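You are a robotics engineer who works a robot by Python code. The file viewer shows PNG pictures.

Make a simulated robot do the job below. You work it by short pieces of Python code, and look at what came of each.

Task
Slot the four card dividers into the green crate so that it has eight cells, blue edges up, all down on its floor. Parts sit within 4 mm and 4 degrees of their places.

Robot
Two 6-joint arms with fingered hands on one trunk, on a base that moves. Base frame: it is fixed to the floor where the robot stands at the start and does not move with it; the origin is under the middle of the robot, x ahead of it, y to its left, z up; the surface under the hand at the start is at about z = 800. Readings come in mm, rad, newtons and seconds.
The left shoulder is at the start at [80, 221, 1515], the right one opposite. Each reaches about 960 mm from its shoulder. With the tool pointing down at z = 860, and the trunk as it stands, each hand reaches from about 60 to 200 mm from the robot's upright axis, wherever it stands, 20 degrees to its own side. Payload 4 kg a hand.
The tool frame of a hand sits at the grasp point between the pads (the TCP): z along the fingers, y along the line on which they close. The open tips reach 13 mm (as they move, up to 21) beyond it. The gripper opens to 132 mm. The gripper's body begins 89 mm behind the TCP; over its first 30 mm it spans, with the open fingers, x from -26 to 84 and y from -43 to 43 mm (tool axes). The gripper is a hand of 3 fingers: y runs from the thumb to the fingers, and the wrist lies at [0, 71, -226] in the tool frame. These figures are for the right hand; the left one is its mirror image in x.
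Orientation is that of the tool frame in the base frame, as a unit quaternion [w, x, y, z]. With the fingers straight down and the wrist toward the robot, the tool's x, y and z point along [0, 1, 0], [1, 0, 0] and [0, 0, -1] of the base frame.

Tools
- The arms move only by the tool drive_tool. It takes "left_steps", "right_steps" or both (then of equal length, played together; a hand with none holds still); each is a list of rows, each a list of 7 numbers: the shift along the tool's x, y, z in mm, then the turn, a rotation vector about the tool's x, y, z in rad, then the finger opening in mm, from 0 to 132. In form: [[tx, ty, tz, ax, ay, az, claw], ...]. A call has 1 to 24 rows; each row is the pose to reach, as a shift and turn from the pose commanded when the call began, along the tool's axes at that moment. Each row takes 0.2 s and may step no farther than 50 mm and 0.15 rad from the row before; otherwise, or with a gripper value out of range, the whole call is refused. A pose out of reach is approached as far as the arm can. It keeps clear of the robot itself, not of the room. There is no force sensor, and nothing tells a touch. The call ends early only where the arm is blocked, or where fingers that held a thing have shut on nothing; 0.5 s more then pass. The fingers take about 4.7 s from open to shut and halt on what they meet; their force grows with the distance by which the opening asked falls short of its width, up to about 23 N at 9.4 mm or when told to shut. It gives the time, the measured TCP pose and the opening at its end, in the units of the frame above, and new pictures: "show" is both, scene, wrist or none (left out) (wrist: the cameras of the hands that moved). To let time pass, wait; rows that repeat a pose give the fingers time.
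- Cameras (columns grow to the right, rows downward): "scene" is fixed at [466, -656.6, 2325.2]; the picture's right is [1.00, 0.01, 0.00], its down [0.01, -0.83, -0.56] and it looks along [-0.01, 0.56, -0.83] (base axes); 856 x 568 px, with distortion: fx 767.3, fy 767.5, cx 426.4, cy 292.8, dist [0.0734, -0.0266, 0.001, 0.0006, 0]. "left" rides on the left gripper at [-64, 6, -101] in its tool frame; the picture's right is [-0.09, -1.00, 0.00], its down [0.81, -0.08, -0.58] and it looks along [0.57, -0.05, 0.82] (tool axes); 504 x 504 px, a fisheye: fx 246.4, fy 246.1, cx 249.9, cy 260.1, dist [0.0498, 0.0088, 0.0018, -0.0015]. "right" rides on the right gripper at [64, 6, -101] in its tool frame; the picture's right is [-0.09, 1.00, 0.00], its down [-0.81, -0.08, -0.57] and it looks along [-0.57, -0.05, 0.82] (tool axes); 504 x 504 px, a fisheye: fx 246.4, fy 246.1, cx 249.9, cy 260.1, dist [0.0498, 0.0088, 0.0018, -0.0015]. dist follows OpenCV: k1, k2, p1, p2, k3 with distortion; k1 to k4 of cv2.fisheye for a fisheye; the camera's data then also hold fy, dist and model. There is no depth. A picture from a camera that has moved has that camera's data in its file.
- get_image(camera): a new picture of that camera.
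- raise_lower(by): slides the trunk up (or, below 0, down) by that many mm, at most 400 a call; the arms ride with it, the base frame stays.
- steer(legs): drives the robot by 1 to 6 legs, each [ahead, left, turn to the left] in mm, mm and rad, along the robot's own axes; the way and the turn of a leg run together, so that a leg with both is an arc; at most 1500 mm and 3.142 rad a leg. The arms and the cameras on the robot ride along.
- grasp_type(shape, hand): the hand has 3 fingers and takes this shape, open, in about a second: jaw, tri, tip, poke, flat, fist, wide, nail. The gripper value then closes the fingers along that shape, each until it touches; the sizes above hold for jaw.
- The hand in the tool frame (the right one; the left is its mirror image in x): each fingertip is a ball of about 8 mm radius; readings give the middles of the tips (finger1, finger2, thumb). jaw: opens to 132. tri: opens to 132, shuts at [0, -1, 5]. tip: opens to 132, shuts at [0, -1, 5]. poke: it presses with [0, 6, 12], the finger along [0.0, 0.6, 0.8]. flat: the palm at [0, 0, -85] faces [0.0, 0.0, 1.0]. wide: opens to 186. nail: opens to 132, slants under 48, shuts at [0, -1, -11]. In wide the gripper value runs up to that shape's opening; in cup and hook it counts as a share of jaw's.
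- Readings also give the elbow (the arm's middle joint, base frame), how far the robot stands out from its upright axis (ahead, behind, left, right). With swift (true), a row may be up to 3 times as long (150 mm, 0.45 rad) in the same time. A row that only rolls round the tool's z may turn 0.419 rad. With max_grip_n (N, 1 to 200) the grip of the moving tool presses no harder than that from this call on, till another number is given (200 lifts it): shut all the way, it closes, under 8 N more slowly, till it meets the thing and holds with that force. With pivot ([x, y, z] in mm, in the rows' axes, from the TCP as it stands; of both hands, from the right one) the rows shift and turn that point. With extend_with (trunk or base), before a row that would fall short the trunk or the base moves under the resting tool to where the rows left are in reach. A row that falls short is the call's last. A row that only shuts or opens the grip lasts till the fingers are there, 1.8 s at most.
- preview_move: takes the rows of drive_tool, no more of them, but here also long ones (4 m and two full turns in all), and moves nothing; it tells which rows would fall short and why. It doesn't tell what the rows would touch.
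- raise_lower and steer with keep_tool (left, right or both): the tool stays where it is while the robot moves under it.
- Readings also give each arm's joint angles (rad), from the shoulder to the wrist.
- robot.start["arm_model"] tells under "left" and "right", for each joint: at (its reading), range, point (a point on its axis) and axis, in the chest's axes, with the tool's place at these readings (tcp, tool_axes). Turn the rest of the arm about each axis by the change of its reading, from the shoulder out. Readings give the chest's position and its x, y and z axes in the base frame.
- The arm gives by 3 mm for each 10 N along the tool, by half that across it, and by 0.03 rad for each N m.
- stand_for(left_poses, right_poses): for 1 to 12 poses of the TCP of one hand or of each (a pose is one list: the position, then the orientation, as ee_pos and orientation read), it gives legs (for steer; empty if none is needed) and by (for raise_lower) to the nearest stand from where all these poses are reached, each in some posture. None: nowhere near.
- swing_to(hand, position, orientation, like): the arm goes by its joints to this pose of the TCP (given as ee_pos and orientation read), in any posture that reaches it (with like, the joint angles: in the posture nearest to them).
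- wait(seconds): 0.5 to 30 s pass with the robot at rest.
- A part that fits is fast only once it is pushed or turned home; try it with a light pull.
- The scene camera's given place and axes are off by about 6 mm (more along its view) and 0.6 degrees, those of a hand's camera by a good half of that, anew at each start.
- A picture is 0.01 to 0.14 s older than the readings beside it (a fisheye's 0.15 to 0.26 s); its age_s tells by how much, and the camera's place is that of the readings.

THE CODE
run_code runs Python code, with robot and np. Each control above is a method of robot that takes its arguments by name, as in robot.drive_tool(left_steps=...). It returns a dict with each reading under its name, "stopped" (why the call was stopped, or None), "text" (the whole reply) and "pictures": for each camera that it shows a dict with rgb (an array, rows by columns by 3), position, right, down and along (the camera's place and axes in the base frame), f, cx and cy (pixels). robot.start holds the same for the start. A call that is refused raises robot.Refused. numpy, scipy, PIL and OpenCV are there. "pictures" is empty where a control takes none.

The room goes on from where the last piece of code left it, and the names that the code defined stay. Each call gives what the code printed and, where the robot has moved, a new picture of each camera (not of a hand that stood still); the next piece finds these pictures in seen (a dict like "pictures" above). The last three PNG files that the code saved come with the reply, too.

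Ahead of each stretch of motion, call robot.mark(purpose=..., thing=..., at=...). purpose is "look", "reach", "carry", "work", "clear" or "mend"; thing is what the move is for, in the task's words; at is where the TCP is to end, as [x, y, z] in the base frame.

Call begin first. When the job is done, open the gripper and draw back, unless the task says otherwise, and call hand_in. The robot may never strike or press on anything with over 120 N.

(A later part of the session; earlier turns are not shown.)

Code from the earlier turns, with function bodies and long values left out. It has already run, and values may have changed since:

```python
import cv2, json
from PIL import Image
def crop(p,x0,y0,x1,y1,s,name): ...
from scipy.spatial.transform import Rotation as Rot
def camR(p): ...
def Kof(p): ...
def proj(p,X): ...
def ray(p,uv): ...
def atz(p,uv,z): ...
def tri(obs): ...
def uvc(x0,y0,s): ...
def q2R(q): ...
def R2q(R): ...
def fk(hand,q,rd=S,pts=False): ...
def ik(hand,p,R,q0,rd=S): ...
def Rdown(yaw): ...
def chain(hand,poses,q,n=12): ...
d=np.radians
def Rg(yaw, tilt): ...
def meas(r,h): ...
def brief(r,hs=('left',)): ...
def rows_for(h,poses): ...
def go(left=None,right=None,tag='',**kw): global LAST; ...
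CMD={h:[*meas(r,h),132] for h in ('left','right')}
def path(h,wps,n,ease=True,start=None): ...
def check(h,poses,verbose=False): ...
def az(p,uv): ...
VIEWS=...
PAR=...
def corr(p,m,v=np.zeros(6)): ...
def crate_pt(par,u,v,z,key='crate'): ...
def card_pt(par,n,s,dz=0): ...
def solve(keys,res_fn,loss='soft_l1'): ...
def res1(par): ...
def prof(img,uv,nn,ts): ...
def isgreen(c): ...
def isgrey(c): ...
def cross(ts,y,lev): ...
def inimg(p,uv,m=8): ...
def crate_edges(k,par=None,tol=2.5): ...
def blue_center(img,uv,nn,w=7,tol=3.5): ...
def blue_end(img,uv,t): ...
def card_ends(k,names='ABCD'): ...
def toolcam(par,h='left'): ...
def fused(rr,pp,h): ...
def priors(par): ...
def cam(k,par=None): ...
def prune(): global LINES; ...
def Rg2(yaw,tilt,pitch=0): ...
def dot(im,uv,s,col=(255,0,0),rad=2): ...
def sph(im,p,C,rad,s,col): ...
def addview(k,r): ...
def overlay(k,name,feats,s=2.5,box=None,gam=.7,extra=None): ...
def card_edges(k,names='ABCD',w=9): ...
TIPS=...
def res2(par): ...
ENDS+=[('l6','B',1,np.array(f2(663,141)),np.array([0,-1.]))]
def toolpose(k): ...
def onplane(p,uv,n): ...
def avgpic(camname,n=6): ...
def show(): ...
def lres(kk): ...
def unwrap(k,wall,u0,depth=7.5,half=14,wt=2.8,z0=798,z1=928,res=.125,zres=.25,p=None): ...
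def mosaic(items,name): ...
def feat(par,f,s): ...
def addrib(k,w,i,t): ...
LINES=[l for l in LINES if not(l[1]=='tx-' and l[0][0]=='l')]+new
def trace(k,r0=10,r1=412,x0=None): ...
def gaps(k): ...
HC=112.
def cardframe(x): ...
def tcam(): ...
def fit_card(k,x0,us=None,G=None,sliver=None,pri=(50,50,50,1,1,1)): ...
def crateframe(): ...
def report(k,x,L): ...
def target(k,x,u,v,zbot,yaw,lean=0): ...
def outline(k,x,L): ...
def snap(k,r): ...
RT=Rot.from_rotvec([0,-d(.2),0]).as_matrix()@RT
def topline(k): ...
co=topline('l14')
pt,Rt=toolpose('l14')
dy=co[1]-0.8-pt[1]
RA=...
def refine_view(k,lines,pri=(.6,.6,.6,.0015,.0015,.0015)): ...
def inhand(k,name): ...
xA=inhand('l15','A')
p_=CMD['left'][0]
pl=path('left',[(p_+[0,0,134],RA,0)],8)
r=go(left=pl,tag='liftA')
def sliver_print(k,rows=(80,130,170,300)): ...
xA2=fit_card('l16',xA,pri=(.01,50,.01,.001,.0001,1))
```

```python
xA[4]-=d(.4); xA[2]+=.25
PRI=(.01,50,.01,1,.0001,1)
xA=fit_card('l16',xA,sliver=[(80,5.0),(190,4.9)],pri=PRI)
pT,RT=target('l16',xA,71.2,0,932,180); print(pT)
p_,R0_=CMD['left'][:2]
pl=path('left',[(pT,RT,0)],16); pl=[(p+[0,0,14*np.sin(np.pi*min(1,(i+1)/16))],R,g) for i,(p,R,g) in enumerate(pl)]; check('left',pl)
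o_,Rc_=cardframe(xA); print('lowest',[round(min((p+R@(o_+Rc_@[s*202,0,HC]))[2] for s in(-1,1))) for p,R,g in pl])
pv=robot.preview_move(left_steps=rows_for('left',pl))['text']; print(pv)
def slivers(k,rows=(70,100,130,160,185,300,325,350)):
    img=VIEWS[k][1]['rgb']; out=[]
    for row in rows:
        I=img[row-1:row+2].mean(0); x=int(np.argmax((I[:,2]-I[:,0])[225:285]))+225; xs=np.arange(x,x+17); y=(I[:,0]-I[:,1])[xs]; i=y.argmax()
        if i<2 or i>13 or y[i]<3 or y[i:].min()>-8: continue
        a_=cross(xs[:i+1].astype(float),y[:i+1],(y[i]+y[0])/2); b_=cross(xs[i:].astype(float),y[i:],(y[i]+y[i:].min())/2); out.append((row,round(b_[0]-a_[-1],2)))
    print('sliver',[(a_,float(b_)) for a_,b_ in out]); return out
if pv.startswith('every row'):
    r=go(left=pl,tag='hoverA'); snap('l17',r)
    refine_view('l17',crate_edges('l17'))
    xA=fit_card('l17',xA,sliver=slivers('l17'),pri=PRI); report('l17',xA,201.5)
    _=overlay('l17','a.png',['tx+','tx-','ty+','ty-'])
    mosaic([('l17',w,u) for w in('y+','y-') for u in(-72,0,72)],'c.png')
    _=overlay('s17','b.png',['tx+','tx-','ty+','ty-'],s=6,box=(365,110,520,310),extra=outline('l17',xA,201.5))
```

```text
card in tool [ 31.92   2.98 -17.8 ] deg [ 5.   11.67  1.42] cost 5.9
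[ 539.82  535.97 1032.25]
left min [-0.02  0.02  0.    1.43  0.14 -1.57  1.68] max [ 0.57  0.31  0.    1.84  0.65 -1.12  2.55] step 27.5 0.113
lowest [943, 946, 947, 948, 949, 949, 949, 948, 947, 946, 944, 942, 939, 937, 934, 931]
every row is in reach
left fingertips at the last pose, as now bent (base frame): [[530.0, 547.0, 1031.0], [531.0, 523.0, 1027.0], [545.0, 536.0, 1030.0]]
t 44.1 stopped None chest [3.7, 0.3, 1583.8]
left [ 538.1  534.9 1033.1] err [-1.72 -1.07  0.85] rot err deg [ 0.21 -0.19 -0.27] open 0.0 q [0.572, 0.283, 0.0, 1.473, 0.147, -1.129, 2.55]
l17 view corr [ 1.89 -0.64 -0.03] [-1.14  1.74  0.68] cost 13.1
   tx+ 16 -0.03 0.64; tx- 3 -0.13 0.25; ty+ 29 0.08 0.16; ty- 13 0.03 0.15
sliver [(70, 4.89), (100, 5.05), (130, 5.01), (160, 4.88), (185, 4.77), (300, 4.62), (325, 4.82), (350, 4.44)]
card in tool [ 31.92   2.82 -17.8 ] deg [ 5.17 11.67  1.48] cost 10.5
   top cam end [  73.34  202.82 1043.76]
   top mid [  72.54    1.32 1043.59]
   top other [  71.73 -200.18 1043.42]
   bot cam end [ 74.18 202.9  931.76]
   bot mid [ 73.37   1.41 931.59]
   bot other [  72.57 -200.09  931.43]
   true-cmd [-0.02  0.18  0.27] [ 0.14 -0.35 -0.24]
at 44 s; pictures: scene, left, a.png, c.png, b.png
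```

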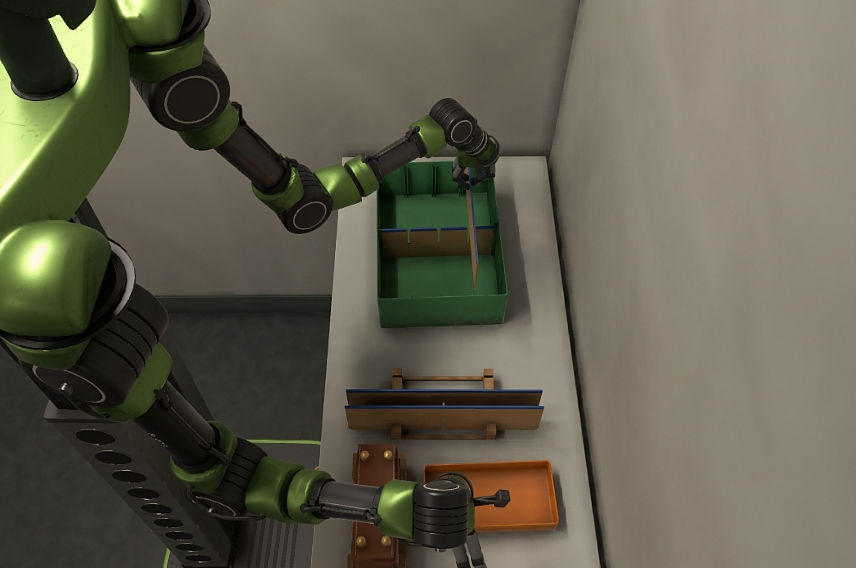

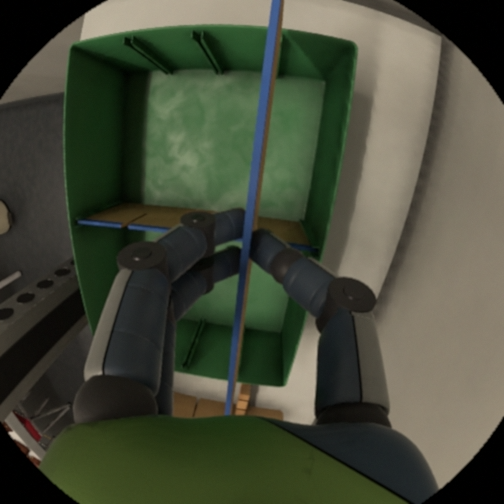

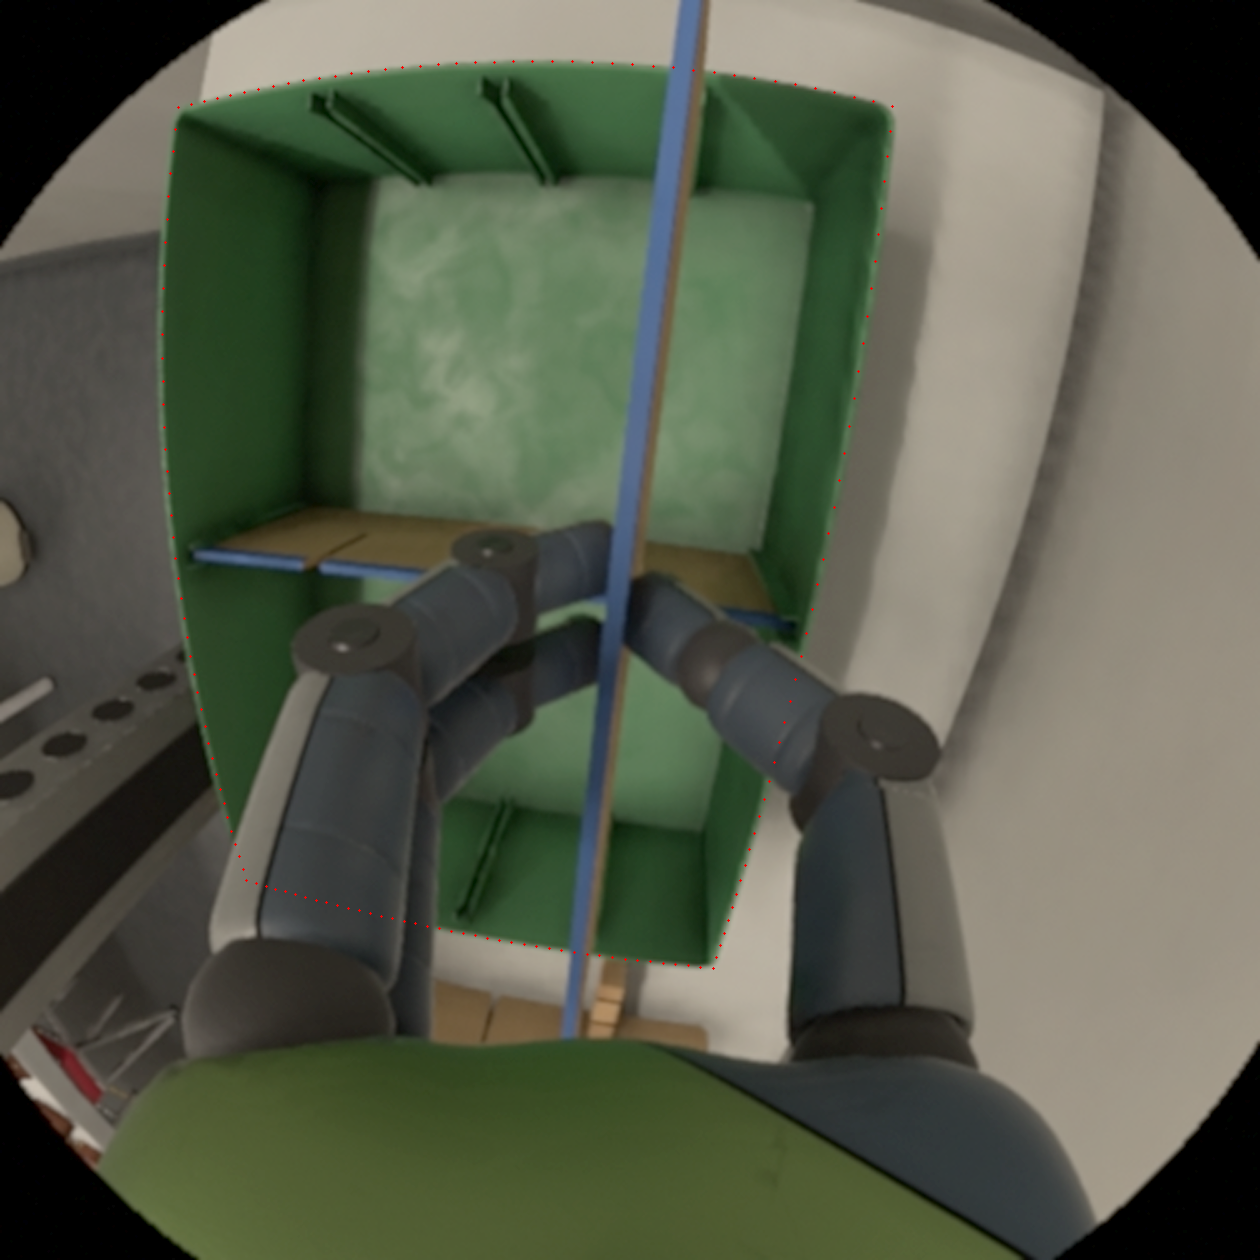

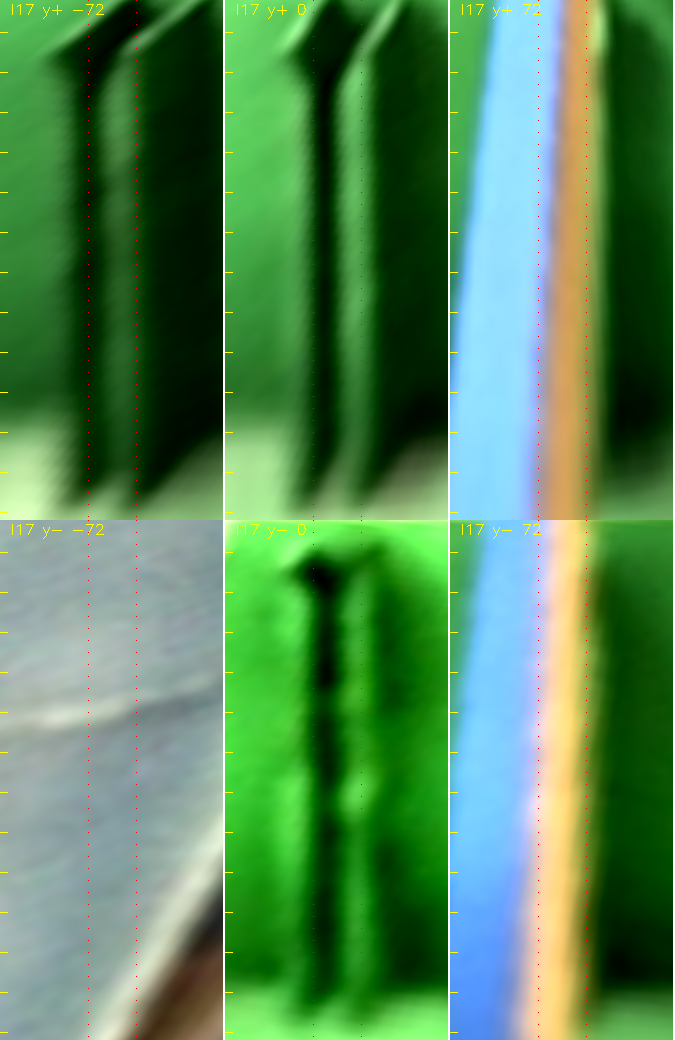

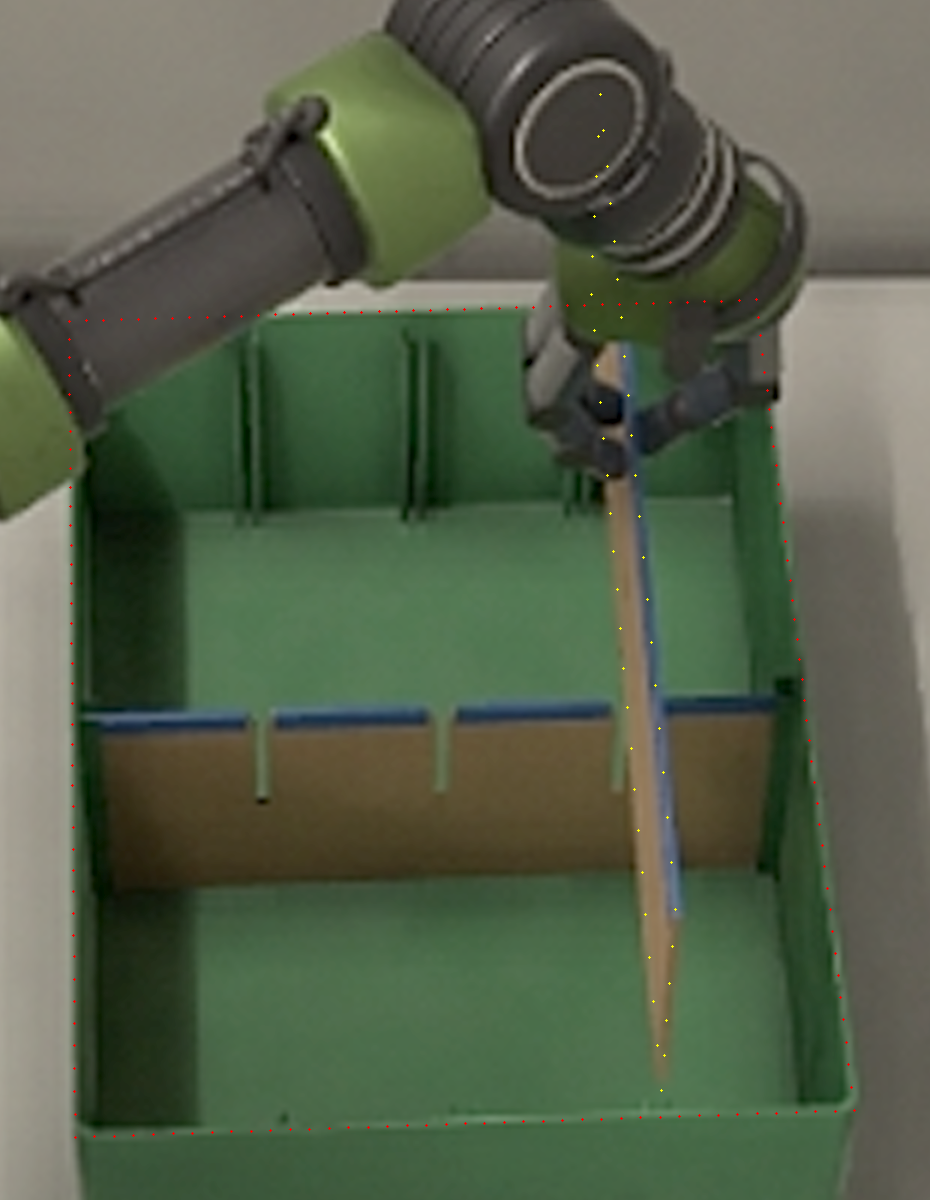

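```python
def unwrap(k,wall,u0,half=14,z0=798,z1=928,res=.125,zres=.25):
    p=cam(k); rb=PAR['rib']; t=np.arange(-half,half+1e-6,res); z=np.arange(z1,z0,-zres); T,Z=np.meshgrid(t,z); sg=1 if wall[1]=='+' else -1
    X=crate_pt(PAR,sg*rb[2],u0+T,Z) if wall[0]=='x' else crate_pt(PAR,u0+T,sg*rb[1],Z)
    uv=proj(p,X.reshape(-1,3)).reshape(*T.shape,2).astype(np.float32)
    return cv2.remap(np.asarray(p['rgb'],np.float32),uv[...,0],uv[...,1],cv2.INTER_CUBIC),t,z
def ribs(k,skip=()):
    out=[]; p=cam(k)
    for w in('y+','y-'):
        for i in(-1,0,1):
            if i in skip: continue
            Z,U,N=[],[],[]
            for zc in(835,855,875,895):
                im,t,z=unwrap(k,w,i*PAR['rib'][0],half=8,z0=zc-9,z1=zc+9,zres=1); 
                if ((im[...,1]<1.35*im[...,0])|(im[...,1]<1.2*im[...,2])|(im[...,1]<4)).mean()>.02: continue
                y=im[...,1].mean(0); m=abs(t)<3.6; j=np.where(m)[0][y[m].argmin()]; 
                if abs(t[j])>3.3: continue
                l=y[max(j-36,0):j].max(); r_=y[j:j+36].max()
                if min(l,r_)<1.3*y[j]: continue
                lev=(min(l,r_)+y[j])/2; tc_=(cross(t[:j+1],y[:j+1],lev)[-1]+cross(t[j:],y[j:],lev)[0])/2
                X=crate_pt(PAR,i*PAR['rib'][0]+tc_,(1 if w[1]=='+' else -1)*PAR['rib'][1],np.array([zc,zc+1.])); uv,u2=proj(p,X); tt=(u2-uv)/np.linalg.norm(u2-uv)
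                Z.append(zc); U.append(uv); N.append([-tt[1],tt[0]])
            if Z: out.append((k,'g'+w+str(i),np.array(Z,float),np.array(U),np.array(N)))
    return out
PAR['S']=np.array([0.,0.,912.5]) # short divider in the crate: u, v, band-centre z
_feat1=feat
def feat(par,f,s):
    if f=='S': return crate_pt(par,par['S'][0]+np.asarray(s)*141.2,par['S'][1],par['S'][2])
    return _feat1(par,f,s)
def viewlines(k,skip=()):
    return [l for l in crate_edges(k) if l[1] in('ty+','ty-')]+ribs(k,skip)+(card_edges(k,'S',7) if int(k[1:])>13 else [])
LINES=[l for l in LINES if not(l[0]=='l9' and l[1][0]=='g')]+ribs('l9')
for k in('l10','l11','l12','l17'): LINES+=viewlines(k)
LINES+=card_edges('l16','CD',7)+card_edges('l16','S',7)+[l for l in crate_edges('l16') if l[1]=='by-']; ENDS+=card_ends('l16','CD')
prune()
act=sorted({l[0] for l in LINES})
def priors(par):
    out=[par['scene']/np.array([4,4,7,.008,.008,.008]),par['left']/np.array([2.2,2.2,3.5,.005,.005,.005]),par['right']/np.array([2.2,2.2,3.5,.005,.005,.005]),(par['S']-[0,0,912.5])/np.array([1,.4,3])]
    for k in act: out.append(par['v'+k]/(np.array([.6,.6,.6,.0015,.0015,.0015])*(.02 if k[0]=='s' else 1)))
    return out
def res2(par):
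    C={k:cam(k,par) for k in act}; out=priors(par); out.append([(par['crate'][6]-800)/4]); out.append(par['fs']/.004)
    for k,f,s,uv,t in ENDS: out.append([(proj(C[k],card_pt(par,f,s,2.5))[0]-uv)@t/.6])
    for k,f,s,uv,nn in LINES: out.append(((proj(C[k],feat(par,f,s))-uv)*nn).sum(1)/((0.3 if f[0]!='b' else .6)*np.sqrt(max(len(s)/3,1))))
    tc=toolcam(par); out+=[(proj(tc,X)[0]-uv)/3.5 for k,X,uv in TIPS]
    return np.concatenate(out)
o,sd=solve([k for k in PAR if k[0]!='v' or k[1:] in act],res2); print('cost',o.cost); show()
for k in('l9','l10','l11','l12','l16','l17'): print(PAR['v'+k][:3],PAR['v'+k][3:]*1000); lres(k)
refine_view('l15',card_edges('l15','CD',12)+crate_edges('l15')); x_=inhand('l15','A'); xA[0]=x_[0]; xA[2]=x_[2]+.25; xA[4]=x_[4]-d(.4)
xA=fit_card('l17',xA,sliver=slivers('l17'),pri=PRI); report('l17',xA,201.5)
mosaic([('l17',w,u) for w in('y+','y-') for u in(-72,0,72)],'c.png')
_=overlay('s17','b.png',['tx+','tx-','ty+','ty-'],s=12,box=(440,215,520,305),extra=outline('l17',xA,201.5))
```

```text
cost 40.18273615848025
scene [-1.5615, 0.059, -5.6889, 0.005, -0.0033, -0.0063]
left [2.2194, -0.1467, -7.0153, -0.0069, -0.0034, -0.0025]
right [-0.0892, -2.0662, -4.821, 0.0046, 0.0049, -0.0052]
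crate [467.1312, 494.5229, 0.063, 144.1103, 205.1287, 923.3875, 799.9569]
A [482.9206, 133.1981, 0.0198]
B [484.0517, 97.0987, 0.0203]
C [484.2553, 60.8523, 0.0209]
D [485.0058, 24.8665, 0.0202]
card [202.2623, 141.154, 916.9253]
fs [-0.0028, -0.0002, 0.0013]
rib [71.9514, 193.7999, 42.0856]
S [-0.0005, -0.3675, 912.6044]
[-0.22  0.38  0.44] [-0.71 -0.73  0.97]
l9 ty+ 27 -0.04 0.17; l9 gy+-1 4 -0.02 0.04; l9 gy+0 4 0.05 0.03; l9 gy+1 4 0.01 0.13; l9 gy--1 1 0.09 0.00; l9 gy-0 4 0.02 0.07; l9 gy-1 4 0.07 0.06; 
[ 0.3   0.37 -0.21] [-1.37  0.35 -0.37]
l10 ty+ 31 0.07 0.19; l10 gy+-1 2 -0.09 0.04; l10 gy+0 4 -0.03 0.05; l10 gy+1 4 0.02 0.09; l10 gy--1 4 -0.07 0.08; l10 gy-0 4 0.01 0.06; l10 gy-1 4 0.02 0.03; 
[-0.23 -0.77 -0.34] [ 0.79 -0.11 -0.58]
l11 gy+-1 4 -0.00 0.06; l11 gy+0 4 0.06 0.06; l11 gy+1 4 -0.05 0.06; l11 gy--1 4 0.03 0.06; l11 gy-0 4 0.03 0.06; l11 gy-1 4 -0.10 0.05; 
[ 0.05  0.28 -0.03] [-0.6   0.22 -0.59]
l12 ty+ 10 0.01 0.08; l12 gy+-1 4 -0.04 0.06; l12 gy+0 4 0.04 0.05; l12 gy+1 1 -0.11 0.00; l12 gy--1 4 -0.01 0.05; l12 gy-0 4 0.01 0.03; l12 gy-1 2 -0.01 0.03; 
[ 0.09 -0.19  0.64] [-0.33  0.43 -0.23]
l16 C 22 0.05 0.10; l16 D 23 -0.12 0.07; l16 S 8 -0.03 0.06; l16 by- 5 0.51 0.06; 
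[ 0.58 -0.28  0.41] [0.22 0.57 0.61]
l17 ty+ 30 -0.03 0.22; l17 ty- 12 -0.01 0.13; l17 gy+-1 4 0.08 0.06; l17 gy+0 4 -0.08 0.03; l17 gy-0 4 -0.10 0.07; l17 S 15 -0.07 0.22; 
l15 view corr [ 0.24 -0.51  0.56] [1.23 0.34 0.87] cost 7.3
   C 15 -0.05 0.71; D 19 -0.06 0.15; tx- 6 -0.05 0.05
top line y at 519: 139.65 yaw 1.14 sd 0.15
tcp [518.78 138.91 908.4 ]
[ 32.45   1.23 -17.75] [ 3.3  12.07  0.41]
sliver [(70, 4.89), (100, 5.05), (130, 5.01), (160, 4.88), (185, 4.77), (300, 4.62), (325, 4.82), (350, 4.44)]
card in tool [ 32.45   2.12 -17.5 ] deg [ 5.2  11.67  1.34] cost 10.8
   top cam end [  73.94  202.59 1043.32]
   top mid [  73.18    1.09 1042.86]
   top other [  72.43 -200.41 1042.4 ]
   bot cam end [ 74.7  202.84 931.32]
   bot mid [ 73.95   1.34 930.87]
   bot other [  73.2  -200.16  930.41]
   true-cmd [-1.41 -0.41  0.04] [ 0.21 -0.27 -0.27]
at 44 s; pictures: c.png, b.png
```

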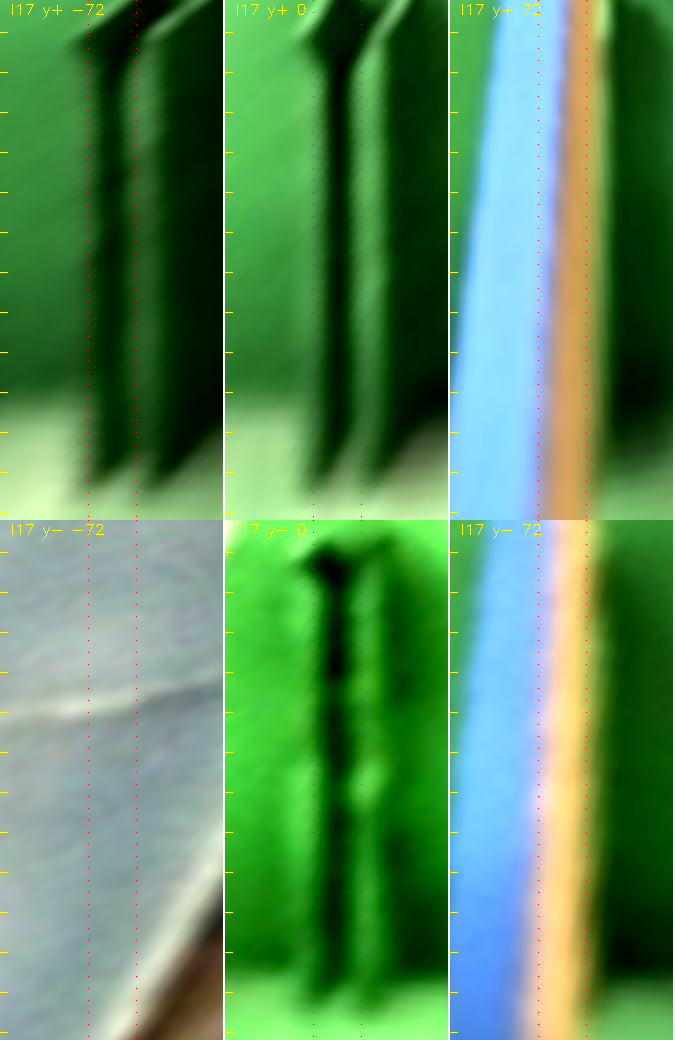

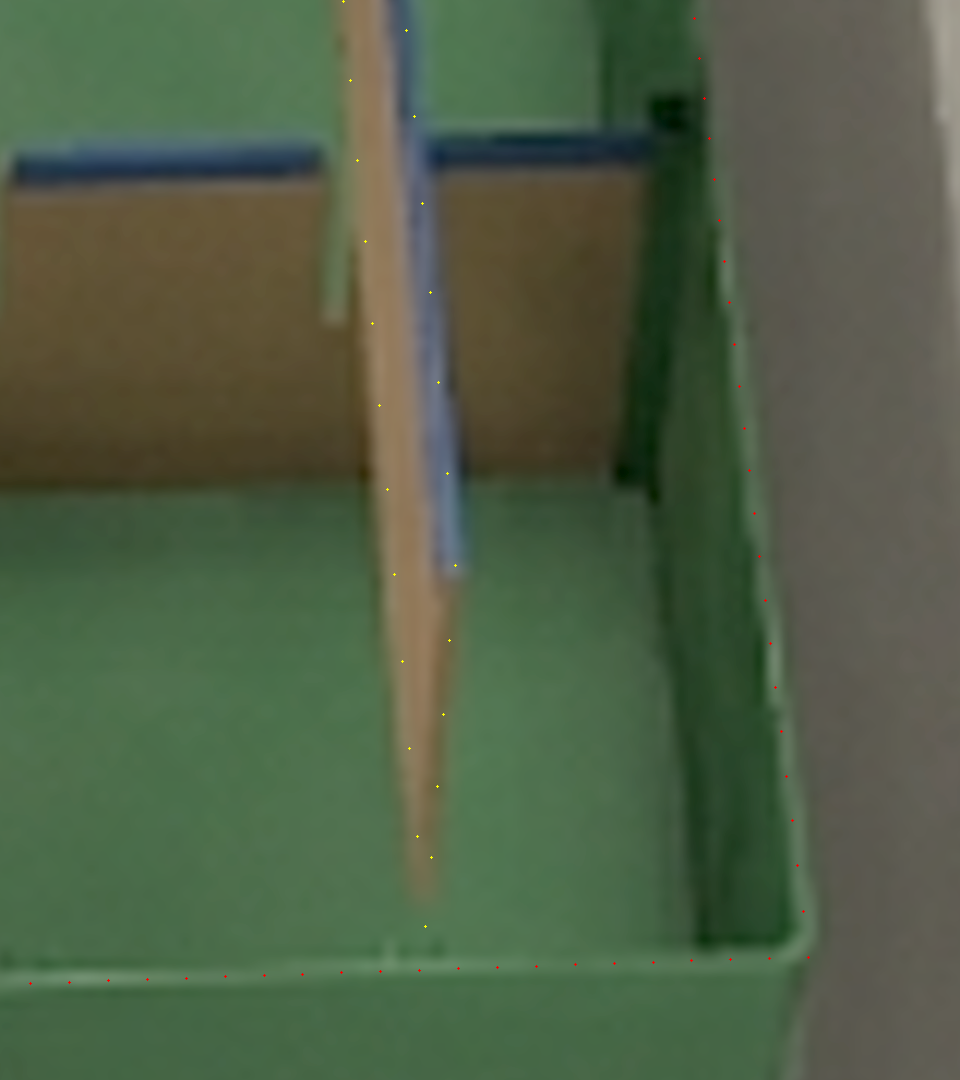

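```python
PAR['rib'][2]=133.8
def enter(k,x,u,tag,knew,skip):
    pT,RT=target(k,x,u,-0.2,926,180); print('corr',pT-CMD['left'][0],np.degrees(Rot.from_matrix(RT@CMD['left'][1].T).as_rotvec()))
    r=go(left=[(pT+[0,0,-dz],RT,0) for dz in (-1,2,6,10,15,21,28,35,40)],tag=tag); snap(knew,r)
    refine_view(knew,viewlines(knew,skip)); x2=fit_card(knew,x,sliver=slivers(knew) or None,pri=PRI); report(knew,x2,201.5)
    overlay(knew,'a.png',['tx+','tx-','ty+','ty-','S'])
    overlay('s'+knew[1:],'b.png',['tx+','tx-','ty+','ty-'],s=7,box=(365,140,520,310),extra=outline(knew,x2,201.5))
    return x2
xA2=enter('l17',xA,72,'inA','l18',(1,))
```

```text
corr [-1.3  -1.4  -4.95] [-0.15  0.38  0.21]
t 46.4 stopped None chest [3.5, -0.2, 1583.8]
left [537.4 532.5 988.3] err [-1.11 -2.07  0.99] rot err deg [-0.45  0.01 -0.06] open 0.0 q [0.572, 0.288, 0.0, 1.34, 0.157, -1.018, 2.539]
l18 view corr [-0.6  -0.89 -0.21] [ 0.17 -0.84  0.39] cost 4.4
   ty- 11 0.08 0.23; gy+-1 4 0.03 0.03; gy+0 4 -0.09 0.03; gy-0 4 -0.02 0.05; S 15 -0.14 0.27
sliver [(70, 4.53), (100, 4.76), (130, 4.63), (160, 4.56), (185, 4.46), (300, 4.59), (325, 4.46), (350, 4.54)]
card in tool [ 32.45   2.03 -17.5 ] deg [ 5.14 11.67  1.39] cost 10.7
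   top cam end [ 70.96 200.72 997.34]
   top mid [ 71.88  -0.77 999.71]
   top other [  72.8  -202.25 1002.07]
   bot cam end [ 70.19 199.4  885.35]
   bot mid [ 71.11  -2.08 887.72]
   bot other [  72.02 -203.57  890.08]
   true-cmd [-1.82 -1.13  1.34] [-0.48  0.02  0.03]
at 46 s; pictures: scene, left, a.png, b.png
```

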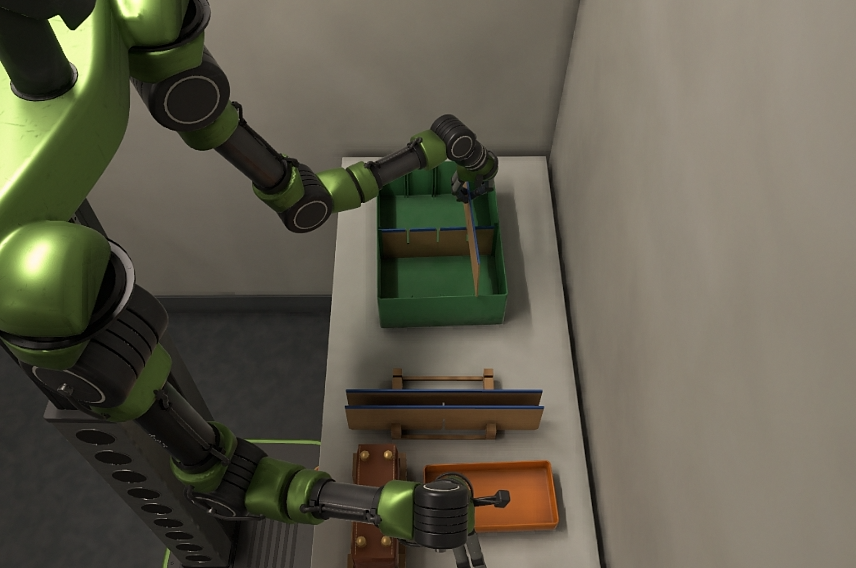

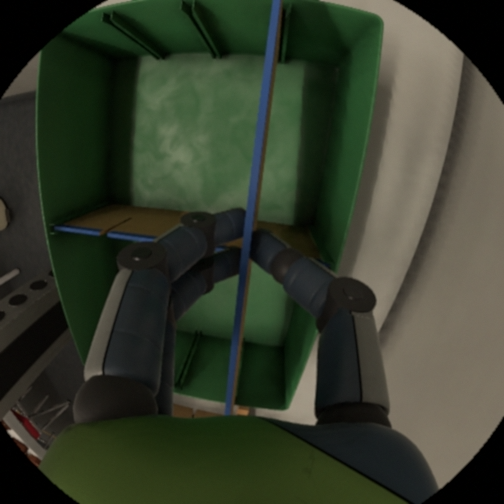

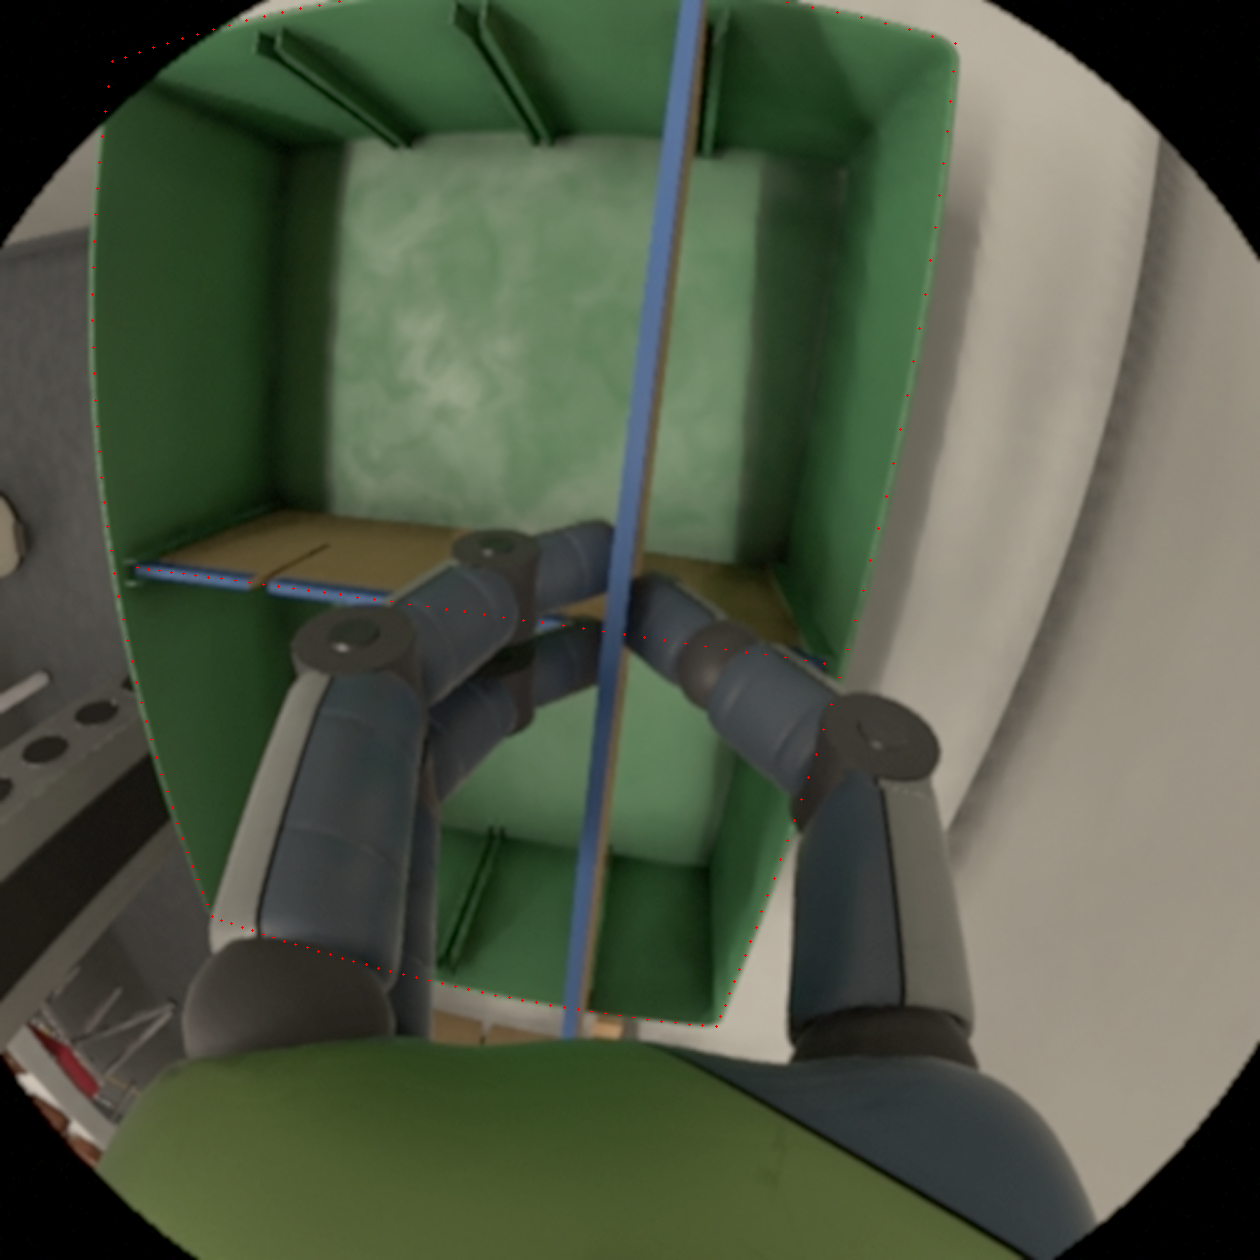

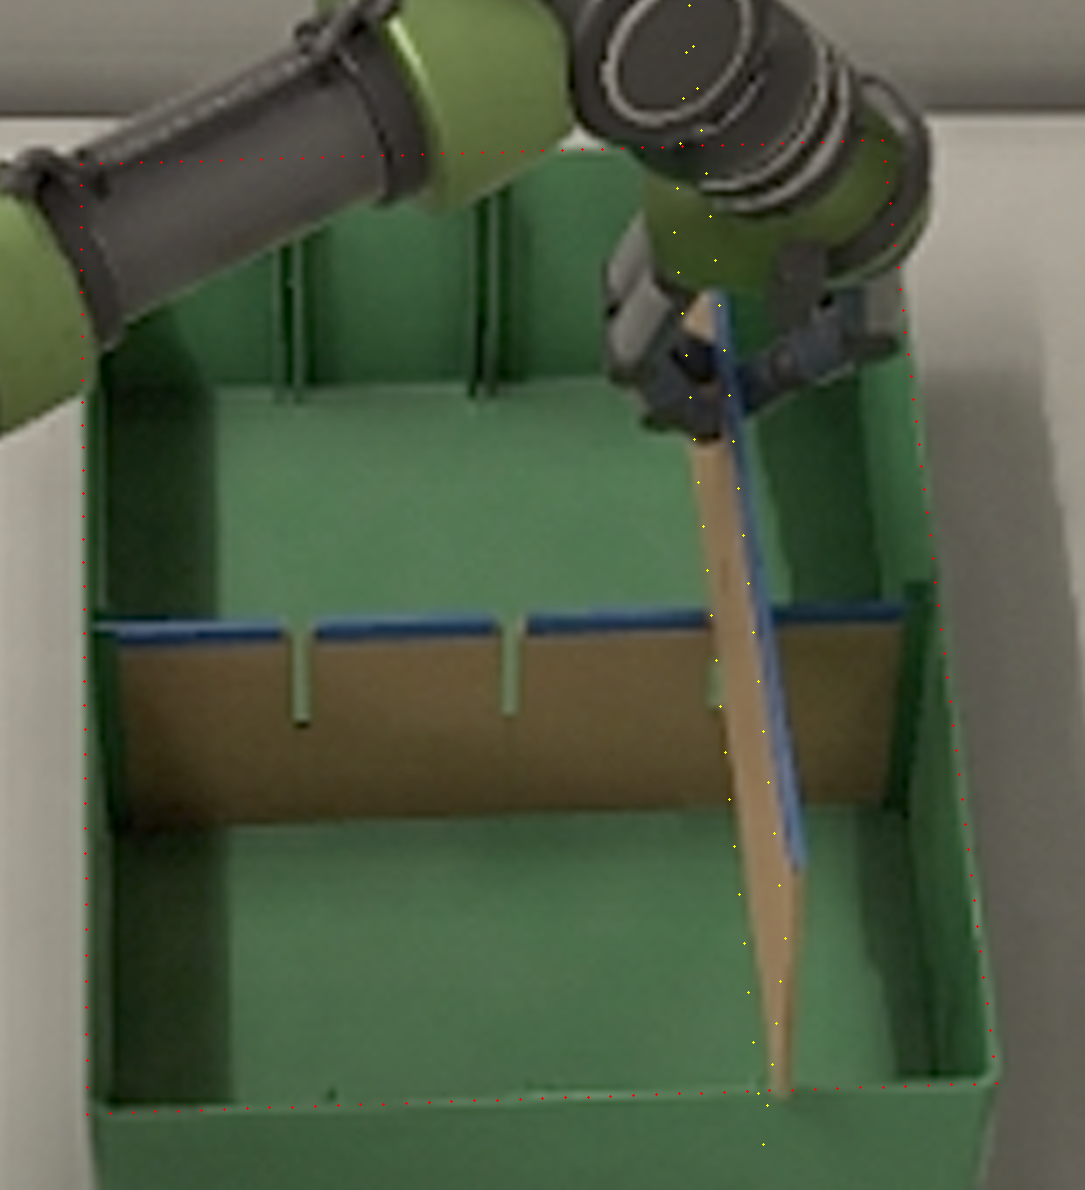

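```python
def widths(k):
    T=trace(k); return T[:,0],T[:,2]-T[:,1]
for k in('l15','l16','l17','l18'):
    rw,w=widths(k); print(k,np.array([np.nanmean(w[(rw>=a_)&(rw<a_+25)]) for a_ in(15,40,70,100,130,160,290,320,350,385)]))
ims=[overlay(k,None,[],s=9,box=(255,0,300,90),gam=.6) for k in('l16','l17','l18')]
Image.fromarray(np.hstack(ims)).save('a.png')
ims=[overlay(k,None,[],s=9,box=(212,335,257,425),gam=.6) for k in('l16','l17','l18')]
Image.fromarray(np.hstack(ims)).save('b.png')
def pivot(x,deg,c=np.array([0,0,4.])):
    y=x.copy(); y[:3]=c+Rot.from_rotvec([0,d(deg),0]).apply(x[:3]-c); y[4]+=d(deg); return y
VIEWS['s18'][1]['rgb']=avgpic('scene',6)
for dg in(6,7,8,9):
    y=fit_card('l18',pivot(xA,dg),sliver=slivers('l18'),pri=PRI); report('l18',y,201.5)
    o_,R=cardframe(y); print(proj(tcam(),o_+np.array([[-201.5,0,0],[-201.5,-1.5,HC-5],[-196.5,-1.5,HC],[196.5,-1.5,HC],[201.5,-1.5,HC-5]])@R.T)[:,1])
    pt,Rt=toolpose('l18'); print('scene near top',proj(cam('s18'),pt+Rt@(o_+R@[201.5,0,0])))
y=fit_card('l18',pivot(xA,8),sliver=slivers('l18'),pri=PRI)
_=overlay('s18','c.png',['tx+','tx-','ty+','ty-'],s=12,box=(440,215,520,305),extra=outline('l18',y,201.5))
```

```text
l15 [8.56 8.71 8.84 8.84 9.01 9.73 8.33 6.91 5.89 5.07]
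l16 [ 8.89  8.95  8.95  8.77  9.36 10.04  7.04  6.52  6.16  5.33]
l17 [9.19 9.64 9.42 9.16 9.13 8.93 6.79 6.78 6.2  6.04]
l18 [8.38 8.6  8.45 8.45 8.48 8.44 6.92 6.93 6.72 6.01]
sliver [(70, 4.53), (100, 4.76), (130, 4.63), (160, 4.56), (185, 4.46), (300, 4.59), (325, 4.46), (350, 4.54)]
card in tool [ 30.02   2.14 -20.77] deg [ 5.03 17.67  1.61] cost 7.4
   top cam end [ 69.96 201.11 979.99]
   top mid [  72.09    0.99 1003.38]
   top other [  74.21 -199.14 1026.76]
   bot cam end [ 69.38 188.11 868.75]
   bot mid [ 71.5  -12.02 892.14]
   bot other [  73.63 -212.14  915.52]
   true-cmd [-1.82 -1.13  1.34] [-0.48  0.02  0.03]
[-54.13  42.36  49.71 399.31 404.53]
scene near top [[477.86 265.52]]
sliver [(70, 4.53), (100, 4.76), (130, 4.63), (160, 4.56), (185, 4.46), (300, 4.59), (325, 4.46), (350, 4.54)]
card in tool [ 29.58   2.15 -21.29] deg [ 5.02 18.67  1.65] cost 6.9
   top cam end [ 69.79 201.   977.1 ]
   top mid [  72.12    1.32 1003.97]
   top other [  74.44 -198.37 1030.84]
   bot cam end [ 69.25 186.06 866.11]
   bot mid [ 71.58 -13.62 892.97]
   bot other [  73.9  -213.31  919.84]
   true-cmd [-1.82 -1.13  1.34] [-0.48  0.02  0.03]
[-50.49  45.45  52.74 402.44 407.7 ]
scene near top [[478.05 264.07]]
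sliver [(70, 4.53), (100, 4.76), (130, 4.63), (160, 4.56), (185, 4.46), (300, 4.59), (325, 4.46), (350, 4.54)]
card in tool [ 29.14   2.17 -21.81] deg [ 5.   19.67  1.68] cost 6.5
   top cam end [ 69.63 200.84 974.21]
   top mid [  72.15    1.66 1004.56]
   top other [  74.67 -197.53 1034.9 ]
   bot cam end [ 69.13 183.97 863.49]
   bot mid [ 71.65 -15.22 893.84]
   bot other [  74.18 -214.4   924.18]
   true-cmd [-1.82 -1.13  1.34] [-0.48  0.02  0.03]
[-46.88  48.52  55.76 405.59 410.88]
scene near top [[478.24 262.6 ]]
sliver [(70, 4.53), (100, 4.76), (130, 4.63), (160, 4.56), (185, 4.46), (300, 4.59), (325, 4.46), (350, 4.54)]
card in tool [ 28.68   2.18 -22.31] deg [ 4.98 20.67  1.72] cost 6.0
   top cam end [ 69.46 200.63 971.33]
   top mid [  72.18    2.01 1005.14]
   top other [  74.9  -196.62 1038.95]
   bot cam end [ 69.01 181.83 860.92]
   bot mid [ 71.73 -16.79 894.73]
   bot other [  74.45 -215.42  928.54]
   true-cmd [-1.82 -1.13  1.34] [-0.48  0.02  0.03]
[-43.31  51.57  58.75 408.75 414.08]
scene near top [[478.43 261.1 ]]
sliver [(70, 4.53), (100, 4.76), (130, 4.63), (160, 4.56), (185, 4.46), (300, 4.59), (325, 4.46), (350, 4.54)]
card in tool [ 29.14   2.17 -21.81] deg [ 5.   19.67  1.68] cost 6.5
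at 46 s; pictures: a.png, b.png, c.png
```

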